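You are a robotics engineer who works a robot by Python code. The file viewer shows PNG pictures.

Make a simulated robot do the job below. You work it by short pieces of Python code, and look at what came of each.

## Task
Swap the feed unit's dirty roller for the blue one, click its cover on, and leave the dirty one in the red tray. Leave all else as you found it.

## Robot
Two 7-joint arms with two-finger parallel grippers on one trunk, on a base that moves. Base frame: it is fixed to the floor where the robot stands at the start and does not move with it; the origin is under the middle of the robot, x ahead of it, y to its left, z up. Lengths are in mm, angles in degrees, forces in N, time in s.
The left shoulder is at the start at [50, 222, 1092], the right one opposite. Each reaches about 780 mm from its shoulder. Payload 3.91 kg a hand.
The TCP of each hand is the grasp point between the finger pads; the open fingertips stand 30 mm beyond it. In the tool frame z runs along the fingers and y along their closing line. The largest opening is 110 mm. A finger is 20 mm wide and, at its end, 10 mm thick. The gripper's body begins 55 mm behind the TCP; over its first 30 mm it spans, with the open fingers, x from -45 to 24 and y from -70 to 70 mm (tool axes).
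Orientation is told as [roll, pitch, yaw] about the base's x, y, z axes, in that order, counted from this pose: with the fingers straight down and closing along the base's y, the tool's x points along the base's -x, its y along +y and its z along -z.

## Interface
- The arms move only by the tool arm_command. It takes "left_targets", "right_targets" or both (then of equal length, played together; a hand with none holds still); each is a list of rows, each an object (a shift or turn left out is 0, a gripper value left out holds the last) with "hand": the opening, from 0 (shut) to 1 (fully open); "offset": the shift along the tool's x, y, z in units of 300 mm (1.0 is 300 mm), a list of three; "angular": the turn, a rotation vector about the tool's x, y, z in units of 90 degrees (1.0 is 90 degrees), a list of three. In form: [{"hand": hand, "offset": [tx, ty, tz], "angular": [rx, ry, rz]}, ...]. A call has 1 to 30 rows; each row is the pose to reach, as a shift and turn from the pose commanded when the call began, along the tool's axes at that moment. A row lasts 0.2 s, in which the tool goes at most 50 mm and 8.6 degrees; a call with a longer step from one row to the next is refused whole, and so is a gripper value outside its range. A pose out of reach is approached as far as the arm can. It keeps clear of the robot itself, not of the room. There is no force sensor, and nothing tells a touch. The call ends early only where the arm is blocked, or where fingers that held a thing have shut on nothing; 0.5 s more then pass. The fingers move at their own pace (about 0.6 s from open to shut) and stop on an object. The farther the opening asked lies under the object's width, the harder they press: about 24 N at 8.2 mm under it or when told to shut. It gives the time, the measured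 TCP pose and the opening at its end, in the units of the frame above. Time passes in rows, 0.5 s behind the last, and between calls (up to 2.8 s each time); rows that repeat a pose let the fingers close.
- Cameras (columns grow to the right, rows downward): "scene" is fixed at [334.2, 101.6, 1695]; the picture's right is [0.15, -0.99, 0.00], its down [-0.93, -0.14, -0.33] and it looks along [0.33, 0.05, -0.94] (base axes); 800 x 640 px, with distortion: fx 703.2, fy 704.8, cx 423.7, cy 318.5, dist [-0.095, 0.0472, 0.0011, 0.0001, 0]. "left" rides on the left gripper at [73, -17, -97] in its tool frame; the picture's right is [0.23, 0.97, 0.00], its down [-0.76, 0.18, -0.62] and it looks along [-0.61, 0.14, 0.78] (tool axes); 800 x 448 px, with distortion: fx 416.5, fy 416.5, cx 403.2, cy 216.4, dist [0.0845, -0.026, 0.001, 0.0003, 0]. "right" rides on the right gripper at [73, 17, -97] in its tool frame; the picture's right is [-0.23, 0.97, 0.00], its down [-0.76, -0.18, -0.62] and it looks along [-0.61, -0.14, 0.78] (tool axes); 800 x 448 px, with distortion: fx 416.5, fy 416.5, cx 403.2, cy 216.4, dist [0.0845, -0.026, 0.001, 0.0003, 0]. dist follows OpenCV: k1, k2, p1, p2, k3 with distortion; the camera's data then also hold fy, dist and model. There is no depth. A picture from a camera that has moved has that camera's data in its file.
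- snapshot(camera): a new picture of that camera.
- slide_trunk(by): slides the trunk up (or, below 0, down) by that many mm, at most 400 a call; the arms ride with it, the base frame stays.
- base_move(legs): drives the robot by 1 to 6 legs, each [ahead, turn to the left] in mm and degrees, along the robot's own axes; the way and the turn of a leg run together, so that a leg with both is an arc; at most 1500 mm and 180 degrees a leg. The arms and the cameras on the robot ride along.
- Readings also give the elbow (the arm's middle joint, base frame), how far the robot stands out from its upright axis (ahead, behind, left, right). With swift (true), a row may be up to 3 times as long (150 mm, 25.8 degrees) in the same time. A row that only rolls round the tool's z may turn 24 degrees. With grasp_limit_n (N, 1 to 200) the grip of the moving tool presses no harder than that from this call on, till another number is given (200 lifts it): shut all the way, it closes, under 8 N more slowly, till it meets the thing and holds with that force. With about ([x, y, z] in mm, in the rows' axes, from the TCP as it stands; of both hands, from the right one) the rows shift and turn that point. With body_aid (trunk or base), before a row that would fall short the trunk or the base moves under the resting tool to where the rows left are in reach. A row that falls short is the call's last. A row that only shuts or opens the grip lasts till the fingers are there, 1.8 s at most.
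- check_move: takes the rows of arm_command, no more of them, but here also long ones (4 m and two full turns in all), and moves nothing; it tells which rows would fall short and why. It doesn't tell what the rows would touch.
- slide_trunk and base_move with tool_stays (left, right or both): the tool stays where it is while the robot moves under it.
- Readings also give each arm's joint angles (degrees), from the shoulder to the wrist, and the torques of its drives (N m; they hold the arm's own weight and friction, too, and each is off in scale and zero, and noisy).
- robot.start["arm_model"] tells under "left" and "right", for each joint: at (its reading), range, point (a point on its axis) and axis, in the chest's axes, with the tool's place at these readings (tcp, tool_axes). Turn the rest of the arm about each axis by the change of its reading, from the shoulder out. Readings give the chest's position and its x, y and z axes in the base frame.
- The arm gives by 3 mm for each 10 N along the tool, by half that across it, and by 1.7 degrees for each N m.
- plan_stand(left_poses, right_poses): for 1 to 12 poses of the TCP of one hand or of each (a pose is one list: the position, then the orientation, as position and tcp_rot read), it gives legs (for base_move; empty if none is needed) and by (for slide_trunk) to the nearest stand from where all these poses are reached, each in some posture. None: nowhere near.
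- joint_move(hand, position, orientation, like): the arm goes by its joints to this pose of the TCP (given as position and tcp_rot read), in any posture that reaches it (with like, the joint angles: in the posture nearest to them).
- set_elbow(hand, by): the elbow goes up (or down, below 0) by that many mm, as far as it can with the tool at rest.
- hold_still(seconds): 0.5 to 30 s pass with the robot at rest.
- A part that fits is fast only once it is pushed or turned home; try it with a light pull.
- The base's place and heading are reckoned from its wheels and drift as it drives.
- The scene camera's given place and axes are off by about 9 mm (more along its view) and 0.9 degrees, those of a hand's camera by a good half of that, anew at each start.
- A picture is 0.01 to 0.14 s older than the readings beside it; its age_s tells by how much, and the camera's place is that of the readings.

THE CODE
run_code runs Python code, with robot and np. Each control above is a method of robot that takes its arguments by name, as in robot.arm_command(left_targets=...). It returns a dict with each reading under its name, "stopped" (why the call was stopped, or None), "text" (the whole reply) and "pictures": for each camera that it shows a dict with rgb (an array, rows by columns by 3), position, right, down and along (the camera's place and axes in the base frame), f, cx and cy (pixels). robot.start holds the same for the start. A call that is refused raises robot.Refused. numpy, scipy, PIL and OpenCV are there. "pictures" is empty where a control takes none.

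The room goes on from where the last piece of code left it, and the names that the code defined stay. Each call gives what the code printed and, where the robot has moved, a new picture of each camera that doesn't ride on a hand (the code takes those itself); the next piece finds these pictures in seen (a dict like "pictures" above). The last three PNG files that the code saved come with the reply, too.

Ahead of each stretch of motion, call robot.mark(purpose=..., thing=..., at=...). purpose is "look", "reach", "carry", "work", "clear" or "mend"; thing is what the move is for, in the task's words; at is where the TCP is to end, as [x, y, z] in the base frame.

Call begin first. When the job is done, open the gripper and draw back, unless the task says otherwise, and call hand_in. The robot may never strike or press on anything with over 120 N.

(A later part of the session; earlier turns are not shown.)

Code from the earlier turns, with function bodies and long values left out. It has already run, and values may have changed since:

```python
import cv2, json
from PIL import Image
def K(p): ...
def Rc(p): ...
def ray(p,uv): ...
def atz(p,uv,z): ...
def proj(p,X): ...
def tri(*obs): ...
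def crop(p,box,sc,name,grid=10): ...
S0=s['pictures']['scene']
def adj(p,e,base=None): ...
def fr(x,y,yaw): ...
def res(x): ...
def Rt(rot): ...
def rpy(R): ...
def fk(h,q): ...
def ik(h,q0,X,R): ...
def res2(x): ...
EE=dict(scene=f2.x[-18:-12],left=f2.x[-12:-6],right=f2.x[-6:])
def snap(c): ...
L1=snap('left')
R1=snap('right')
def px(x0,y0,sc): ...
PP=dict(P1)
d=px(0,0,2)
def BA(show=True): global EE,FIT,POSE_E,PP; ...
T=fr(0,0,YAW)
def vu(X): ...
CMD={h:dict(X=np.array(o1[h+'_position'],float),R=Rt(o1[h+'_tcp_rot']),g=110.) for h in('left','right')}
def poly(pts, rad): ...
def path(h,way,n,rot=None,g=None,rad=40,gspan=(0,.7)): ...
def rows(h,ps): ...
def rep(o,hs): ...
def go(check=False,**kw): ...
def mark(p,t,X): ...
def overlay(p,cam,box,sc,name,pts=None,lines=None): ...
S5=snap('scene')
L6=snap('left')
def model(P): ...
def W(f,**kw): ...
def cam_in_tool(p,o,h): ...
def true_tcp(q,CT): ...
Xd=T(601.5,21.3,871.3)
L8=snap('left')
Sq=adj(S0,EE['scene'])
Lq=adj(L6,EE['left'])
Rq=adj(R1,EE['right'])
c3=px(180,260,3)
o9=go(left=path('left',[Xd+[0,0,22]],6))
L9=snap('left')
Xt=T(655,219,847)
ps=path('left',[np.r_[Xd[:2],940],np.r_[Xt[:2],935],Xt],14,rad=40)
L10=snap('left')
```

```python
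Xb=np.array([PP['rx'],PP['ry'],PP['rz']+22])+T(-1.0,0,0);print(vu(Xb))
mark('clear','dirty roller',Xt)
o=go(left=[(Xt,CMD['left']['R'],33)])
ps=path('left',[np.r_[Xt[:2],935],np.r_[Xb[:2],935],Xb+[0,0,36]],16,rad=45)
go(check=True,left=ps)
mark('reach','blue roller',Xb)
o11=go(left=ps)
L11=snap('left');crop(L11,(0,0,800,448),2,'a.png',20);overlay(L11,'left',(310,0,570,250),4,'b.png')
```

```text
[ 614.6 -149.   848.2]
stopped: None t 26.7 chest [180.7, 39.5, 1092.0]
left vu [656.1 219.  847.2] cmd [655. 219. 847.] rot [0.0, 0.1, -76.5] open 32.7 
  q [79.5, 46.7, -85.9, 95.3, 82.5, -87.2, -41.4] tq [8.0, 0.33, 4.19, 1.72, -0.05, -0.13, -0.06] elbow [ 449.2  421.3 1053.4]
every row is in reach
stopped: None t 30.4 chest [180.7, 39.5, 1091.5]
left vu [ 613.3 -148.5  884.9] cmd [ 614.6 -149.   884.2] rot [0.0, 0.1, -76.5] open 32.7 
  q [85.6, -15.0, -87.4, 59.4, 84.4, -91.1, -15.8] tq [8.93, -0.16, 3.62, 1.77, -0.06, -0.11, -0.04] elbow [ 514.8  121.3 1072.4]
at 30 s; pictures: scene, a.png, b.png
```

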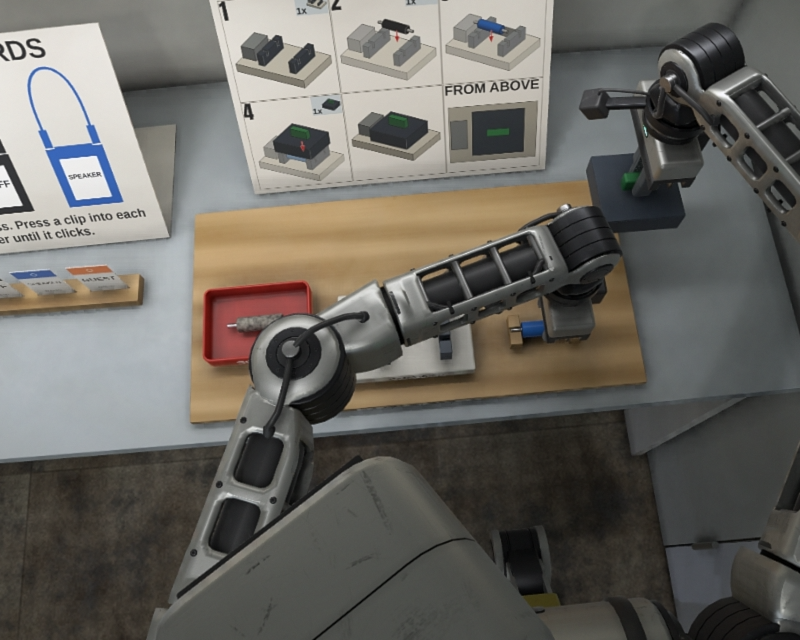

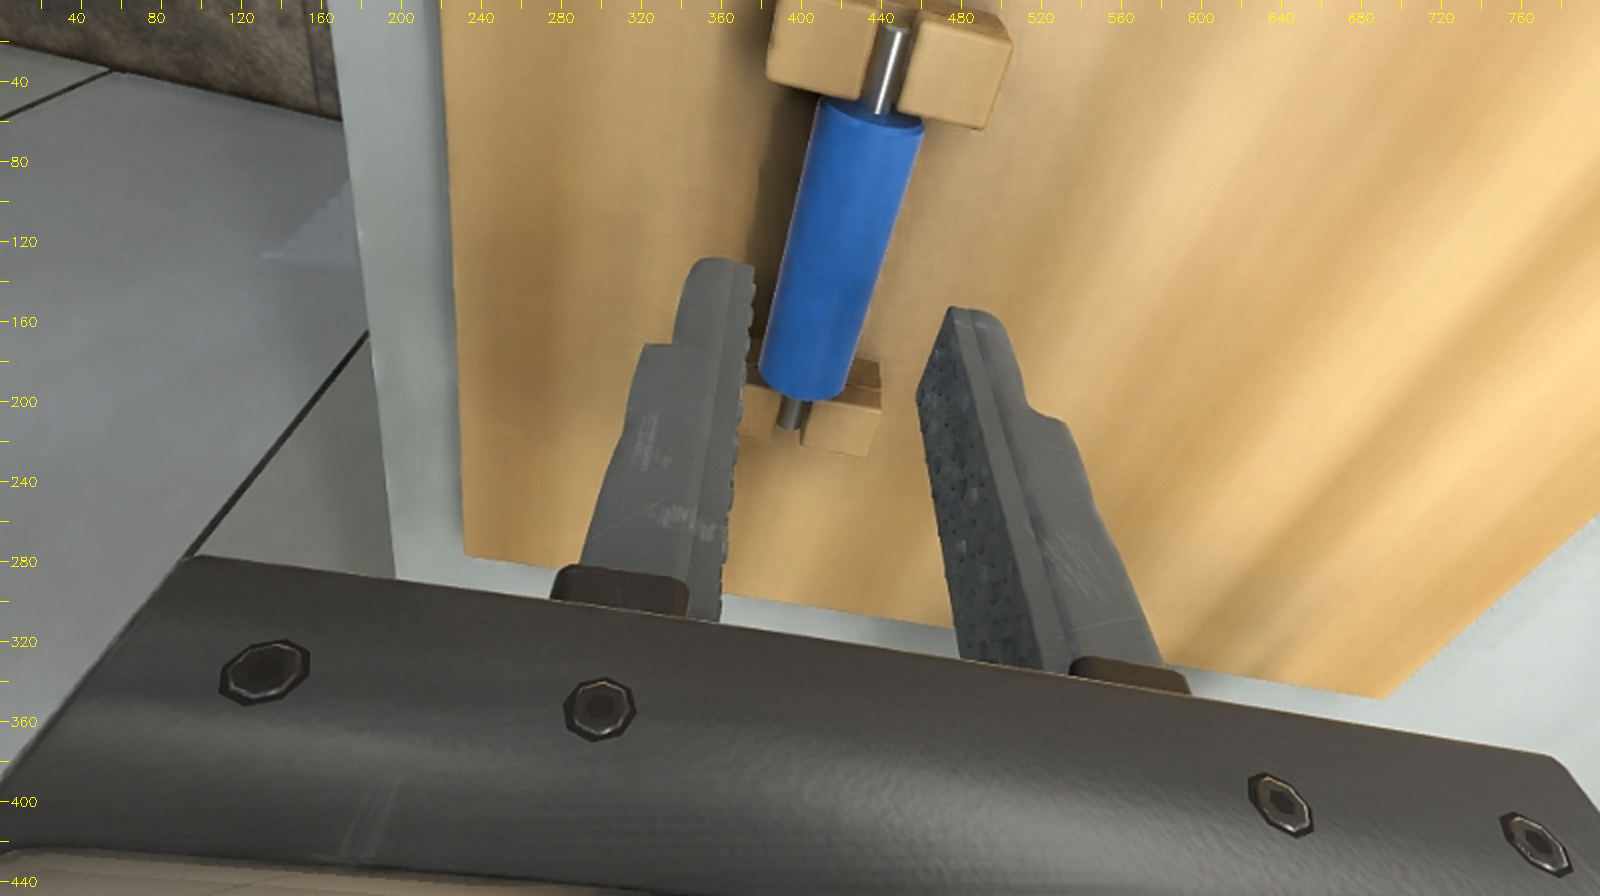

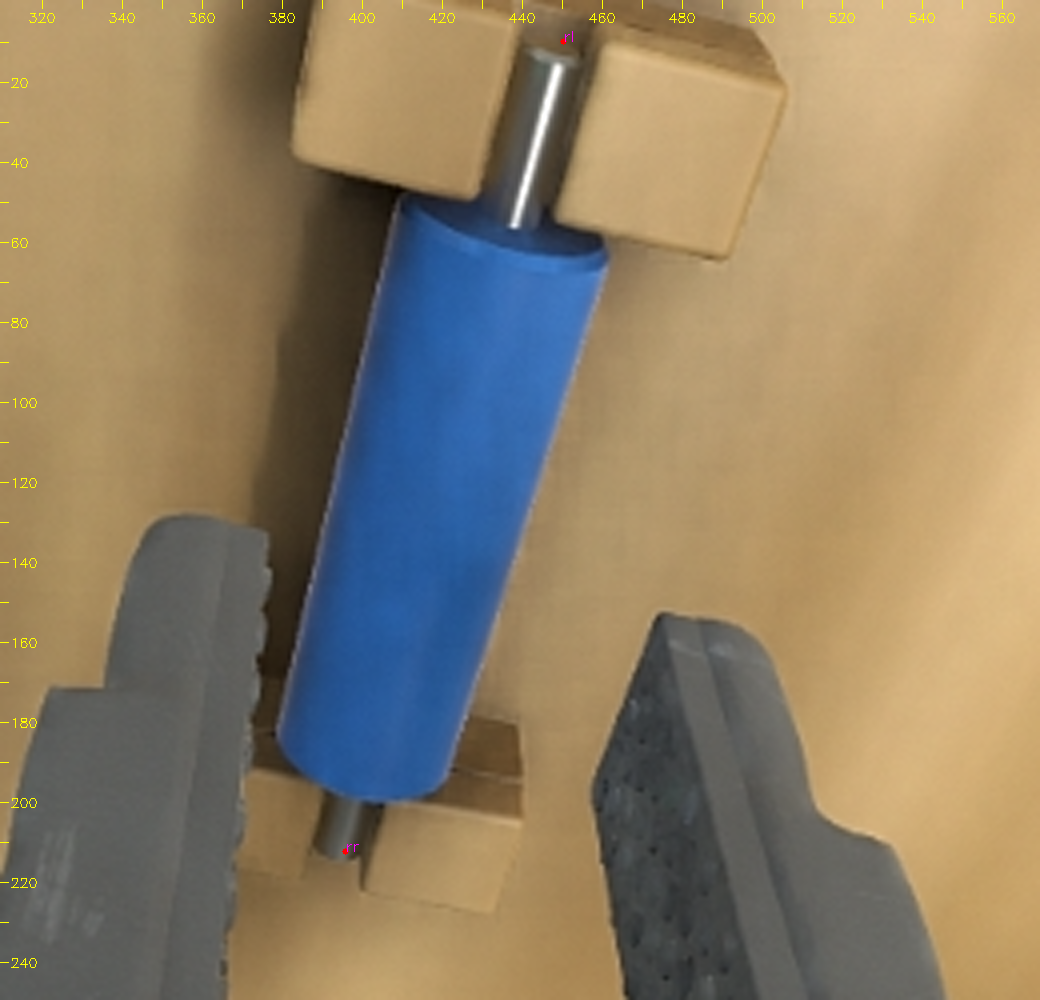

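```python
Xb=CMD['left']['X']+T(-0.35,0.5,-35.7)
mark('reach','blue roller',Xb)
ps=path('left',[Xb],5);ps+=[(Xb,ps[-1][1],0)]*2
o12=go(left=ps)
L12=snap('left')
Image.fromarray(np.hstack([crop(L9,(360,20,520,290),4,None),crop(L12,(360,20,520,290),4,None)])).save('a.png')
```

```text
stopped: None t 32.4 chest [180.5, 39.4, 1092.3]
left vu [ 613.6 -147.7  848.3] cmd [ 614.3 -148.5  848.5] rot [0.0, 0.1, -76.5] open 18.7 
  q [82.3, -14.9, -90.8, 58.6, 83.1, -87.2, -16.3] tq [8.85, -0.17, 3.48, 0.68, -0.75, -0.1, -0.1] elbow [ 516.3  121.5 1052.6]
at 32 s; pictures: scene, a.png
```

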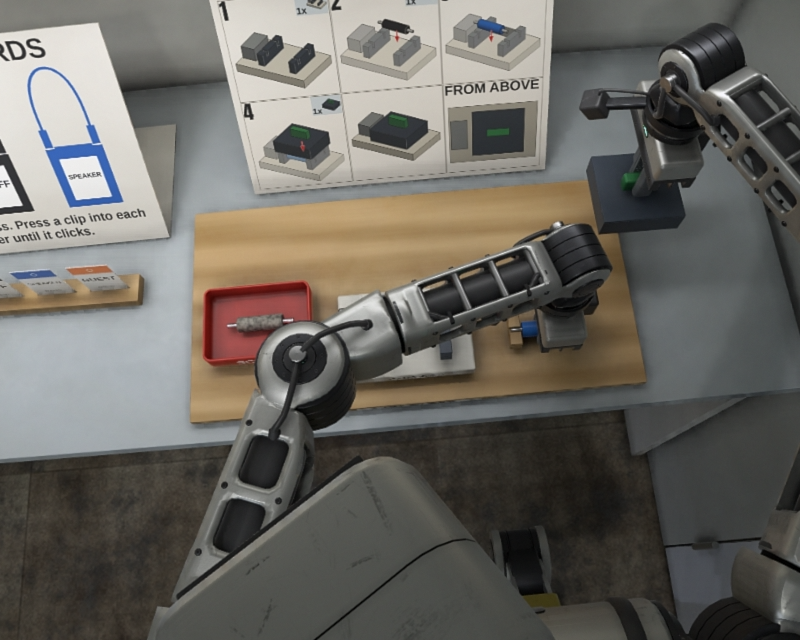

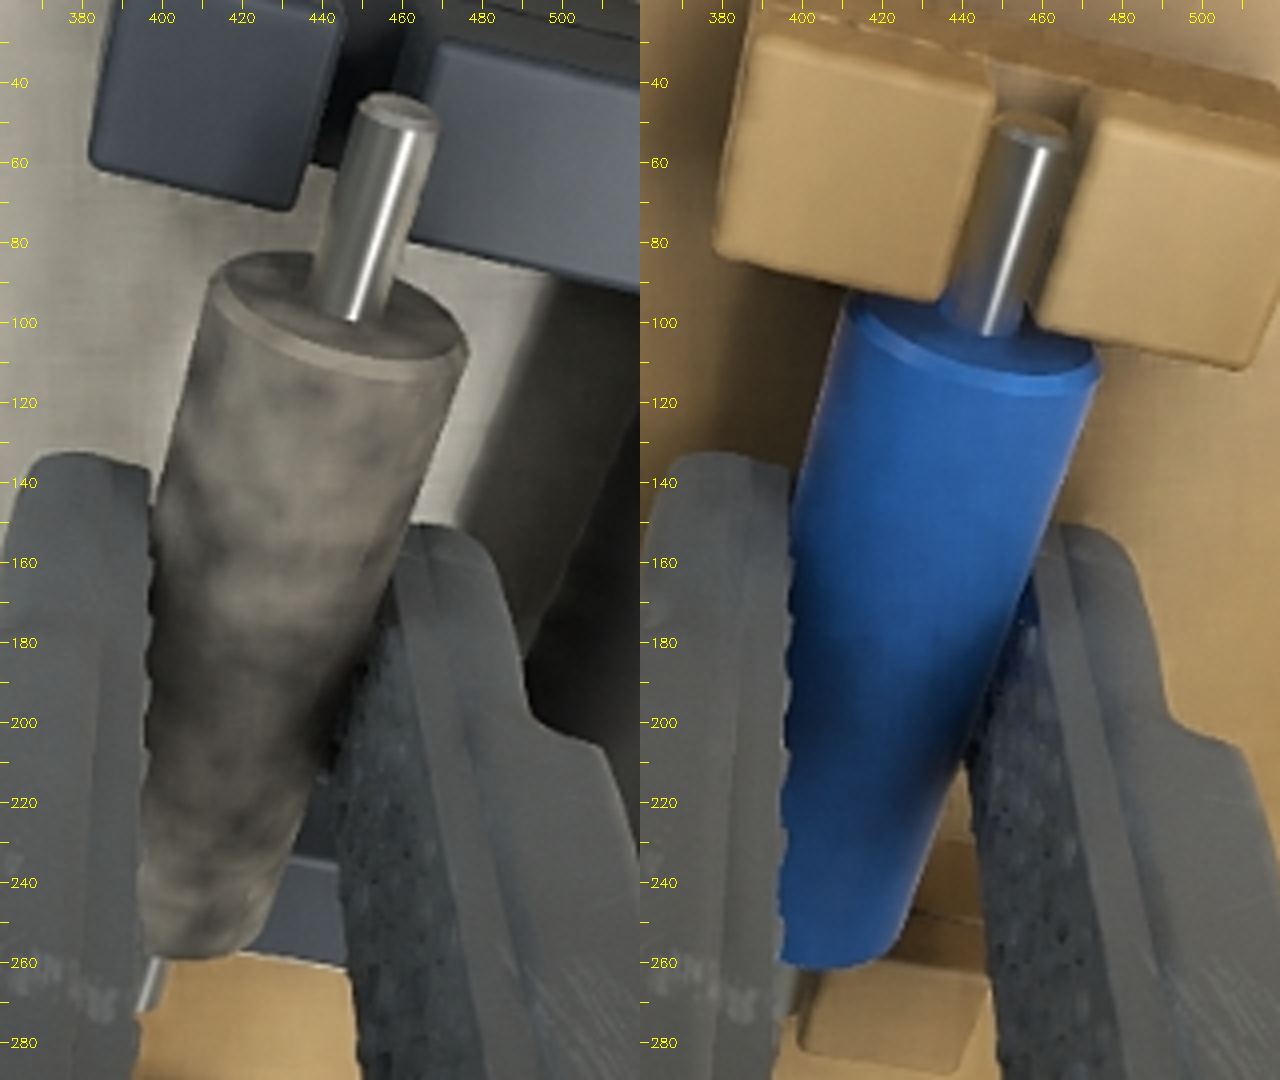

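```python
Xi=Xd+T(0,1.0,0)
ps=path('left',[np.r_[Xb[:2],925],np.r_[Xi[:2],925],Xi+[0,0,22]],14,rad=35)
mark('carry','blue roller',Xi)
o13=go(left=ps)
L13=snap('left')
Image.fromarray(np.hstack([crop(L9,(360,0,560,290),4,None),crop(L13,(360,0,560,290),4,None)])).save('a.png')
def shift(pa,pb,box,m=14):
    x0,y0,x1,y1=box;g=lambda p:cv2.resize(cv2.cvtColor(p['rgb'],cv2.COLOR_RGB2GRAY),None,fx=4,fy=4,interpolation=cv2.INTER_CUBIC)
    A=g(pa)[4*y0:4*y1,4*x0:4*x1];ya=max(0,y0-m);xa=max(0,x0-m);B=g(pb)[4*ya:4*(y1+m),4*xa:4*(x1+m)]
    r=cv2.matchTemplate(B,A,cv2.TM_CCOEFF_NORMED);_,mx,_,loc=cv2.minMaxLoc(r);return (loc[0]/4+xa-x0,loc[1]/4+ya-y0,round(mx,2))
for bx in[(570,35,670,125),(370,6,420,72),(305,222,328,250),(528,215,555,275)]:print(bx,shift(L9,L13,bx))
```

```text
stopped: None t 35.5 chest [180.7, 39.6, 1091.5]
left vu [603.   22.  893.9] cmd [601.5  22.3 893.3] rot [0.0, 0.1, -76.4] open 18.7 
  q [85.6, 19.5, -86.4, 97.3, 86.1, -92.7, -12.4] tq [8.54, -0.53, 4.29, 1.23, -0.17, -0.05, -0.07] elbow [ 523.   300.  1072.9]
(570, 35, 670, 125) (-3.5, 2.75, 1.0)
(370, 6, 420, 72) (-2.75, 3.0, 0.99)
(305, 222, 328, 250) (-0.5, 1.5, 0.99)
(528, 215, 555, 275) (-2.25, 1.5, 0.99)
at 36 s; pictures: scene, a.png
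```

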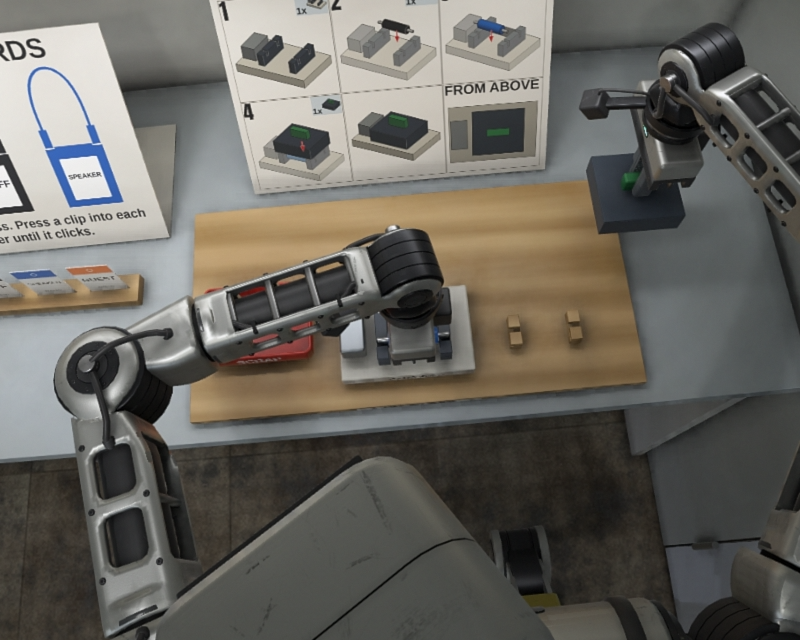

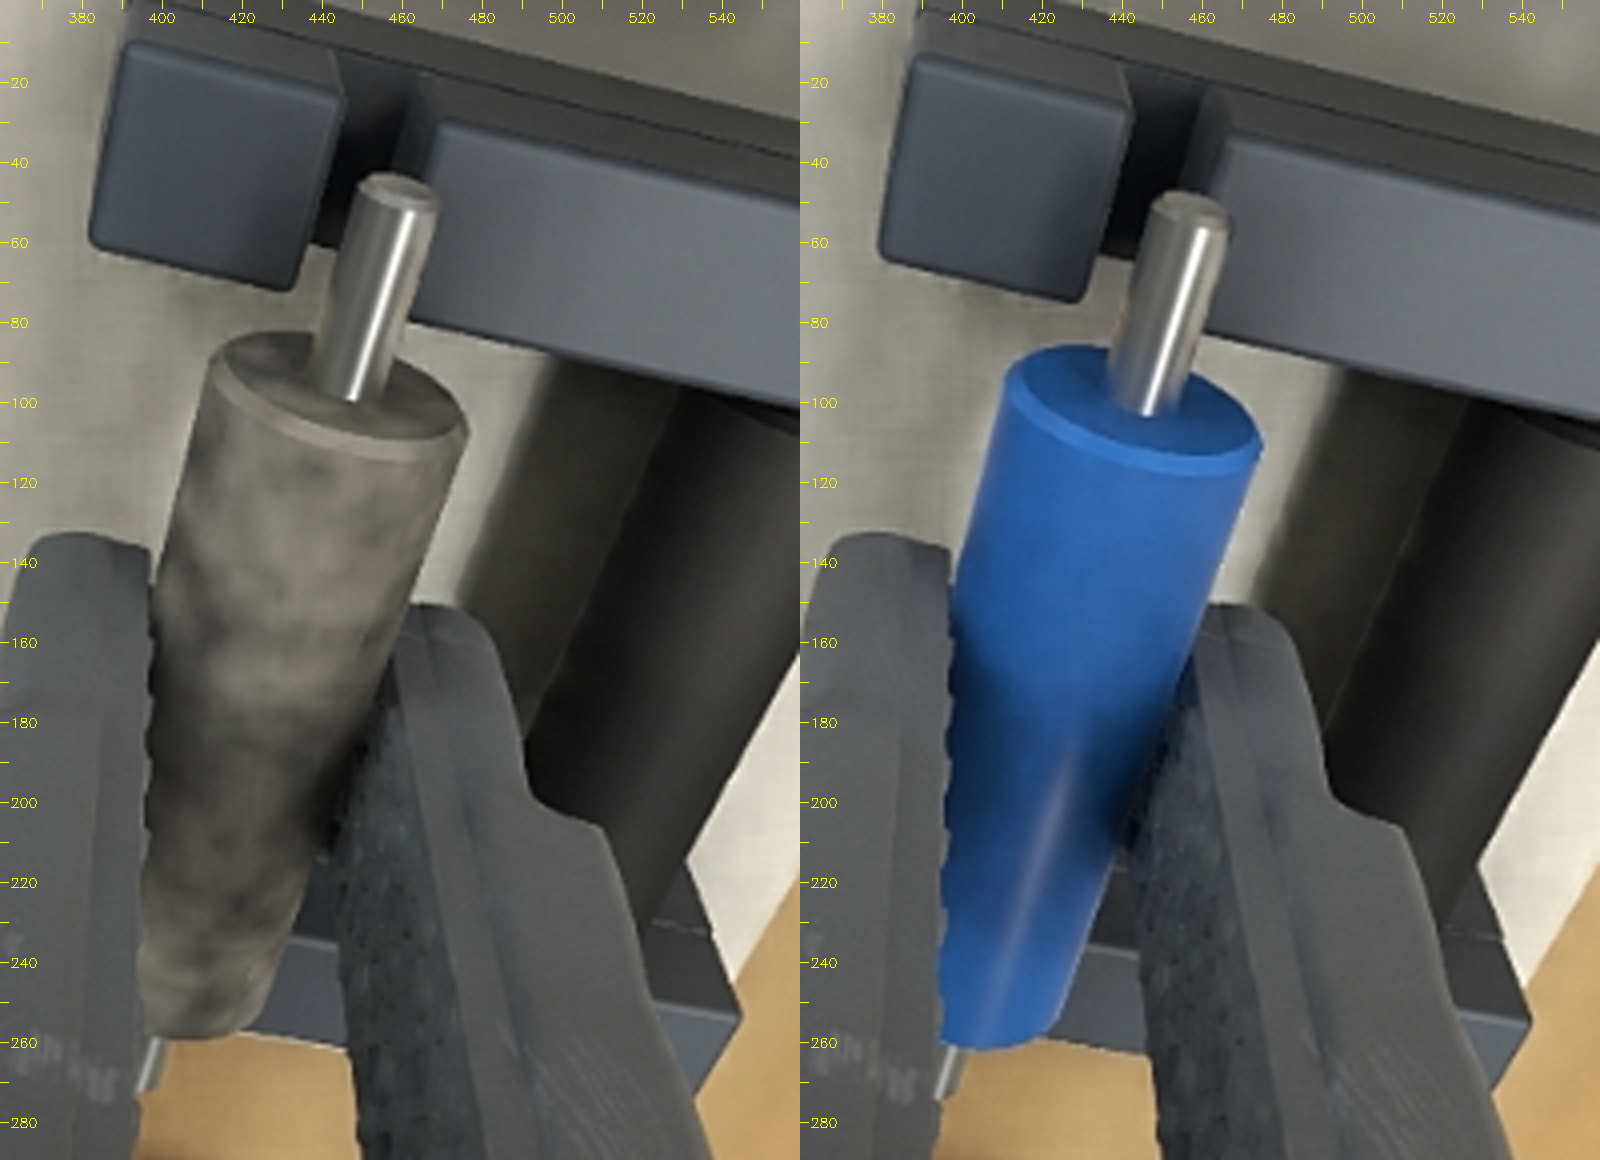

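```python
def force(h,o,oref):
    q=np.array(o[h+'_joint angles']);p0=fk(h,q)[0];J=np.array([(fk(h,q+np.eye(7)[i]*.01)[0]-p0)/np.radians(.01)/1000 for i in range(7)])
    return -np.linalg.lstsq(J,np.array(o[h+'_joint torques'])-oref[h+'_joint torques'],rcond=None)[0].round(1)
Xi=Xi+T(-0.4,0.1,0)
mark('carry','blue roller',Xi)
o14=go(left=path('left',[Xi+[0,0,16],Xi+[0,0,8]],4,rad=3));F=force('left',o14,o13);print('force on hand',F)
L14=snap('left')
if abs(F[2])<6:
    mark('work','blue roller',Xi)
    o15=go(left=path('left',[Xi+[0,0,-5]],5));print('force on hand',force('left',o15,o13))
    L15=snap('left')
    Image.fromarray(np.hstack([crop(L8,(360,0,560,300),4,None),crop(L15,(360,0,560,300),4,None)])).save('a.png')
    for bx in[(610,60,705,155),(370,20,420,100),(300,255,322,285),(545,255,570,310)]:print(bx,shift(L8,L15,bx))
else: crop(L14,(0,0,800,448),2,'a.png',20)
```

```text
stopped: None t 36.6 chest [180.7, 39.6, 1091.5]
left vu [602.8  21.7 877.8] cmd [601.1  22.4 879.3] rot [0.0, 0.1, -76.5] open 18.7 
  q [84.1, 19.6, -87.4, 97.3, 84.5, -91.5, -12.4] tq [8.54, 0.2, 4.21, 1.71, -0.09, -0.05, -0.09] elbow [ 523.2  298.9 1061.4]
force on hand [ 1.3 -1.8 -0.9]
stopped: None t 37.7 chest [180.2, 39.5, 1091.7]
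left vu [601.4  22.1 871.9] cmd [601.1  22.4 866.3] rot [0.3, 0.0, -76.6] open 18.7 
  q [83.3, 19.5, -87.8, 97.3, 83.4, -90.7, -12.4] tq [6.0, -0.22, 2.74, 1.84, 0.26, 0.22, 0.0] elbow [ 520.9  299.7 1062.1]
force on hand [ 2.2 -0.5  5. ]
(610, 60, 705, 155) (-3.75, 3.0, 1.0)
(370, 20, 420, 100) (-1.75, 4.0, 0.99)
(300, 255, 322, 285) (0.0, 2.25, 0.99)
(545, 255, 570, 310) (-2.0, 1.25, 1.0)
at 38 s; pictures: scene, a.png
```

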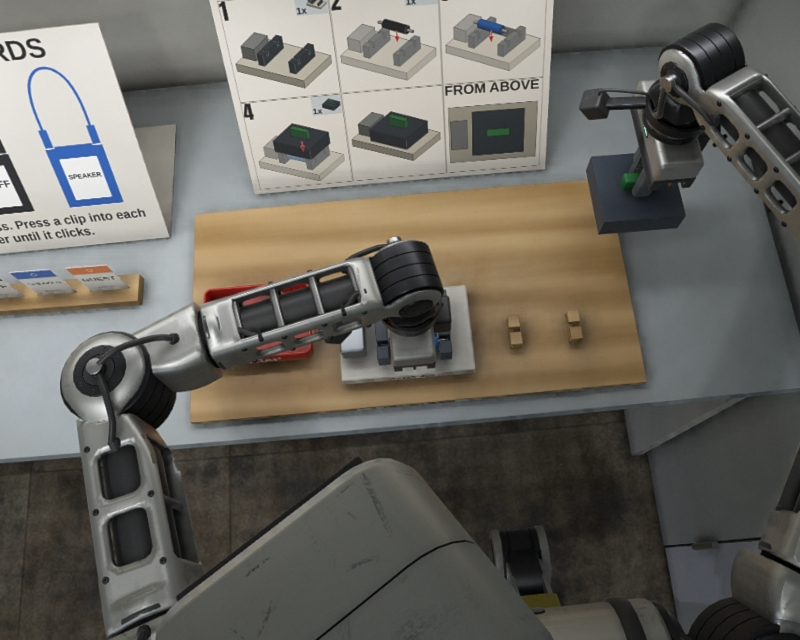

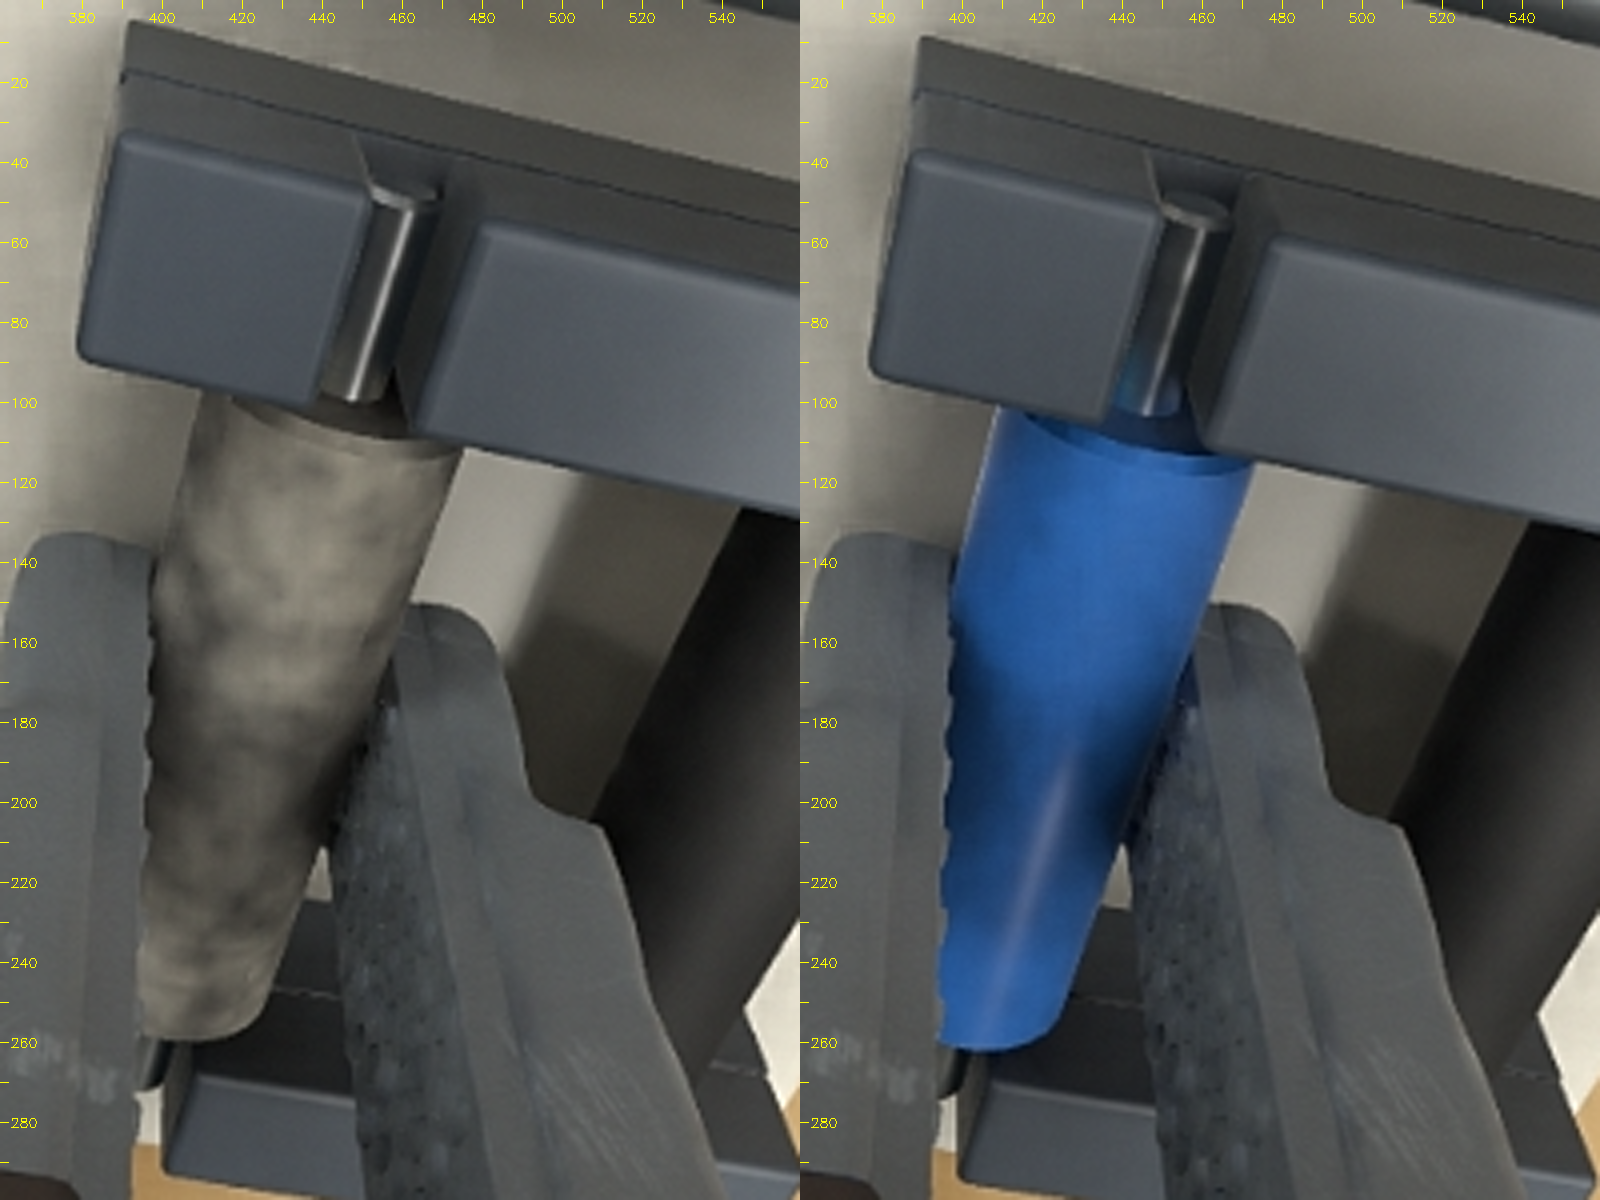

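```python
BX=[(610,60,705,155),(370,20,420,100),(300,255,322,285),(545,255,570,310)]
mark('work','blue roller',Xi)
o16=go(left=path('left',[Xi+[0,0,-11]],3));print('force on hand',force('left',o16,o13));L16=snap('left')
print([shift(L15,L16,bx) for bx in BX],'roller',shift(L15,L16,(440,95,470,125)))
o17=go(left=path('left',[Xi+[0,0,2.5]],4));print('force on hand',force('left',o17,o9));L17=snap('left')
print([shift(L15,L17,bx) for bx in BX],'roller',shift(L15,L17,(440,95,470,125)))
Image.fromarray(np.hstack([crop(L16,(360,0,560,300),4,None),crop(L17,(360,0,560,300),4,None)])).save('a.png')
```

```text
stopped: None t 38.5 chest [179.7, 39.4, 1092.8]
left vu [601.3  22.  871.8] cmd [601.1  22.4 860.3] rot [0.6, 0.1, -76.5] open 18.7 
  q [83.2, 19.5, -87.8, 97.3, 83.1, -90.7, -12.4] tq [2.61, -0.89, 0.06, 0.71, -0.34, 0.67, -0.05] elbow [ 520.5  297.6 1057.2]
force on hand [-1.5  3.  16.5]
[(-0.25, -0.5, 1.0), (0.25, 0.0, 1.0), (-0.75, 0.0, 0.99), (-0.25, -0.75, 1.0)] roller (0.25, 0.0, 0.99)
stopped: None t 39.7 chest [181.1, 39.8, 1091.9]
left vu [601.5  22.3 872.4] cmd [601.1  22.4 873.8] rot [0.0, 0.1, -76.5] open 18.7 
  q [83.4, 19.6, -87.5, 97.4, 83.8, -91.2, -12.4] tq [8.8, -0.39, 4.25, 1.82, -0.02, -0.12, -0.08] elbow [ 519.5  299.2 1060.9]
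force on hand [ 0.8 -0.4  0. ]
[(-1.5, -2.25, 0.99), (2.5, -2.25, 0.99), (1.0, -3.75, 0.98), (0.0, -3.25, 1.0)] roller (0.5, -0.25, 0.89)
at 40 s; pictures: scene, a.png
```

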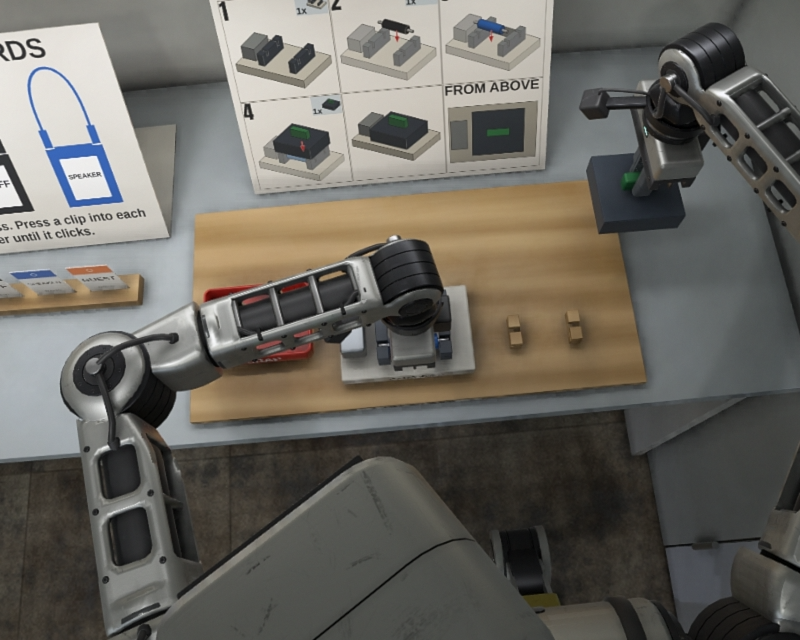

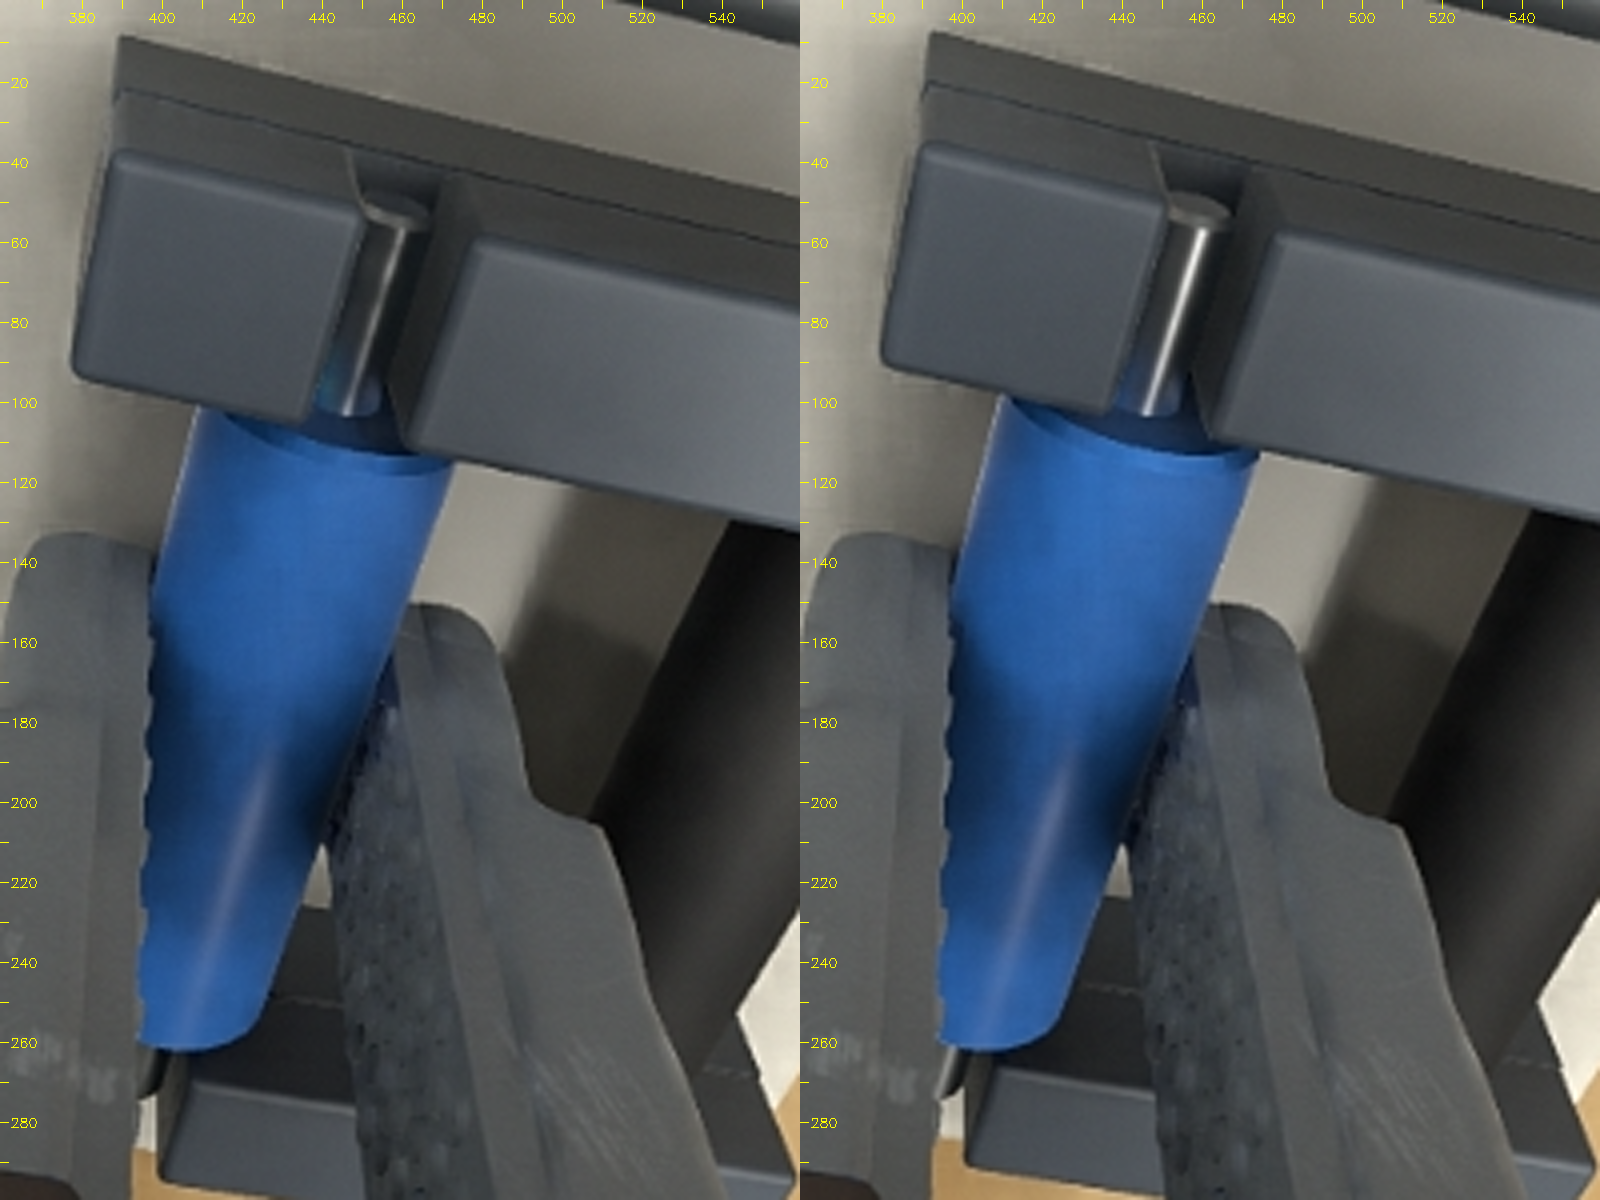

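```python
mark('work','blue roller',Xi)
Rg=CMD['left']['R']
ps=[(Xi+[0,0,z],Rg,0) for z in(7,13,16,13,8,3,-2,-7,-12,-15)]
o18=go(left=ps);print('force on hand',force('left',o18,o13));L18=snap('left')
print([shift(L15,L18,bx) for bx in BX],'roller',shift(L15,L18,(440,95,470,125)),shift(L15,L18,(400,245,430,268)))
Image.fromarray(np.hstack([crop(L8,(360,0,560,300),4,None),crop(L18,(360,0,560,300),4,None)])).save('a.png')
```

```text
stopped: None t 41.9 chest [178.5, 39.3, 1091.5]
left vu [601.9  20.8 870.9] cmd [601.1  22.4 856.3] rot [0.6, 0.0, -76.7] open 18.9 
  q [82.6, 19.5, -87.3, 97.2, 82.7, -90.9, -12.6] tq [1.33, -0.47, -1.12, 0.19, -0.76, 1.05, -0.08] elbow [ 522.3  298.7 1056.8]
force on hand [-3.5  3.6 21.3]
[(2.25, 0.0, 1.0), (1.5, 0.5, 0.99), (0.5, 0.5, 0.99), (1.25, 0.0, 0.99)] roller (0.5, 0.75, 0.94) (0.25, 0.5, 1.0)
at 42 s; pictures: scene, a.png
```

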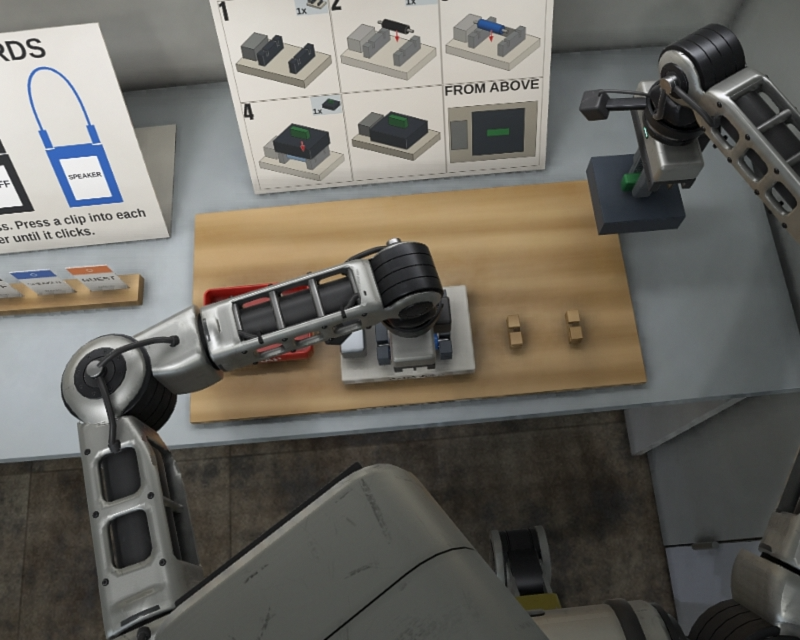

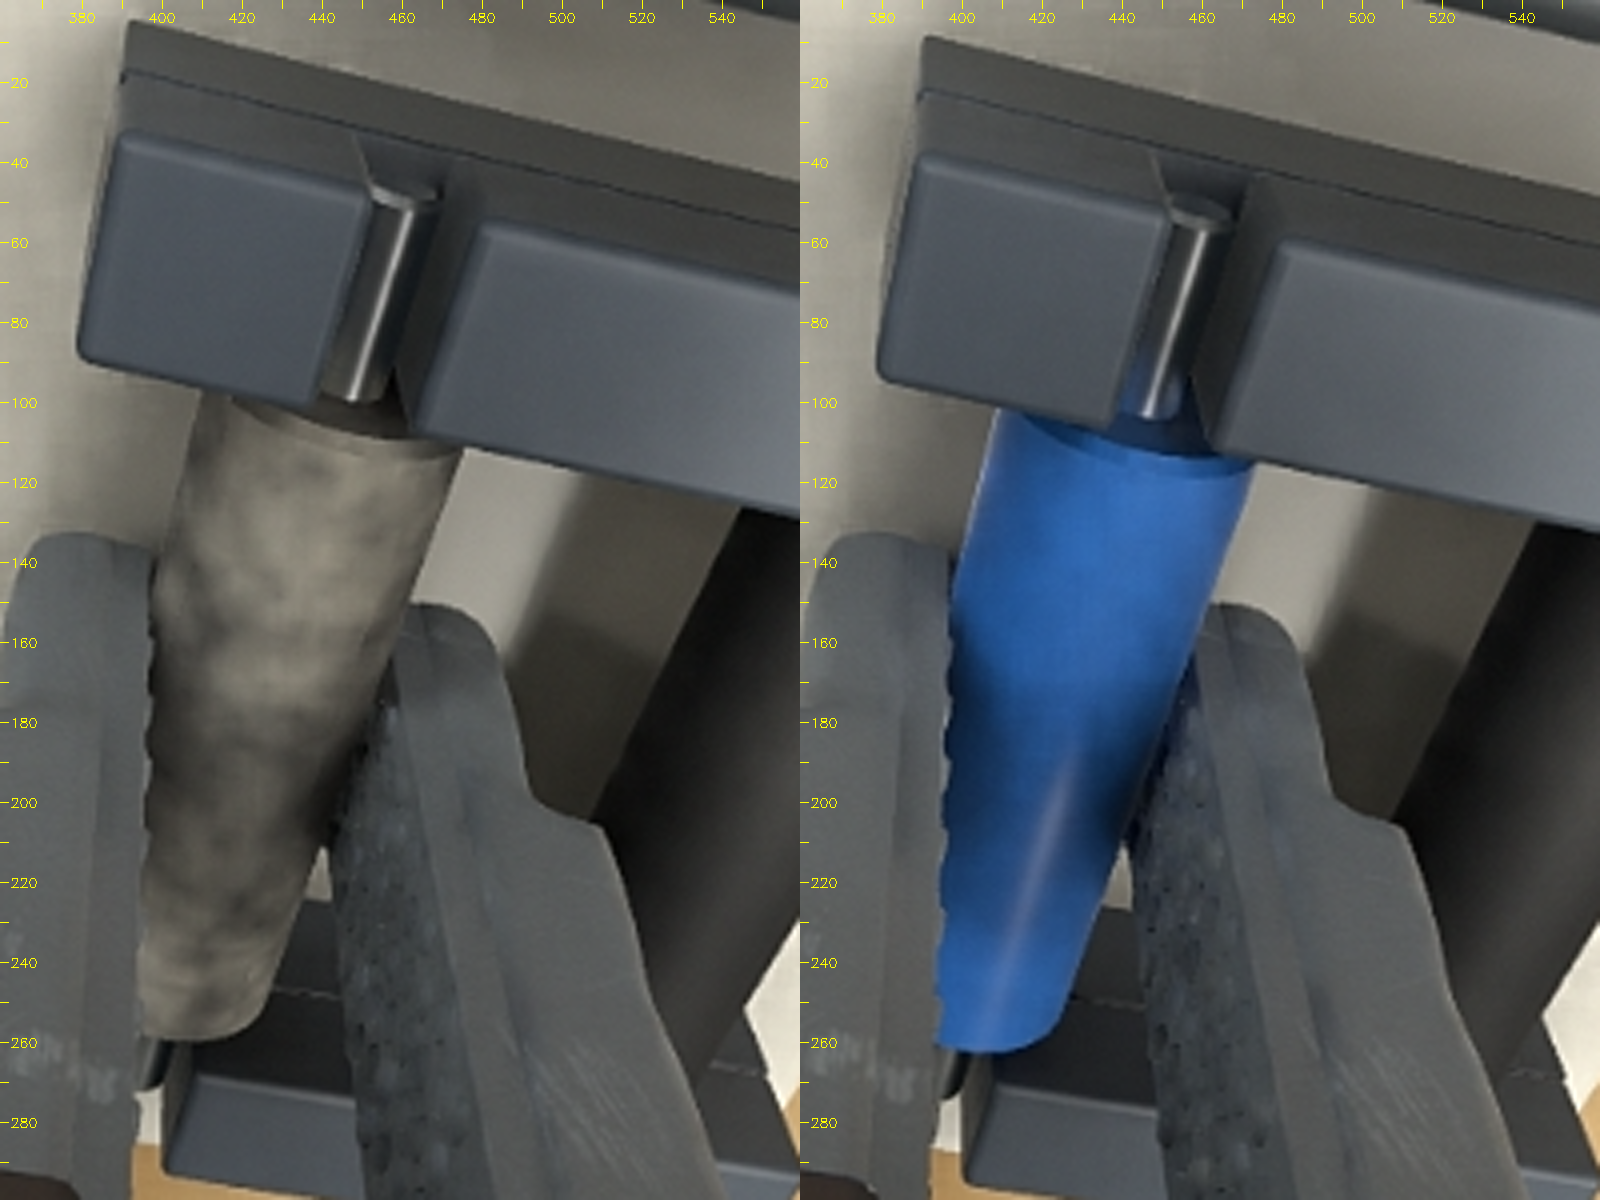

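```python
Xl=T(565,215,962)
mark('clear','blue roller',Xl)
pre=[(Xi+[0,0,z],Rg,g) for z,g in((-8,0),(-2,0),(-1,0),(-1,31),(-1,31))]
keep=CMD['left'];CMD['left']=dict(X=pre[-1][0],R=Rg,g=31);ps=path('left',[np.r_[Xi[:2],950],Xl],11,rad=40);CMD['left']=keep
o19=go(left=pre+ps)
S19=snap('scene');L19=snap('left')
Image.fromarray(np.hstack([crop(S5,(365,280,465,385),8,None),crop(S19,(365,280,465,385),8,None)])).save('a.png');crop(L19,(0,0,800,448),2,'b.png',20)
rep(o19,['right'])
```

```text
stopped: None t 45.8 chest [181.8, 39.6, 1092.1]
left vu [566.1 214.  960.2] cmd [565. 215. 962.] rot [0.1, -0.1, -76.7] open 30.8 
  q [90.0, 56.6, -78.0, 118.2, 95.7, -100.5, -27.9] tq [6.2, 0.16, 3.81, 0.76, -0.2, -0.02, -0.05] elbow [ 417.2  454.  1098.7]
stopped: None t 45.8 chest [181.8, 39.6, 1092.1]
right vu [ 749.9 -268.9  968.8] cmd [ 750. -268.  968.] rot [0.1, 0.1, -76.6] open 12.8 
  q [102.9, 35.2, -100.7, 62.9, -79.2, 91.9, -63.1] tq [14.43, -1.08, 3.99, -0.39, 0.18, 0.11, -0.09] elbow [ 482.7 -382.8 1145.9]
at 46 s; pictures: scene, a.png, b.png
```

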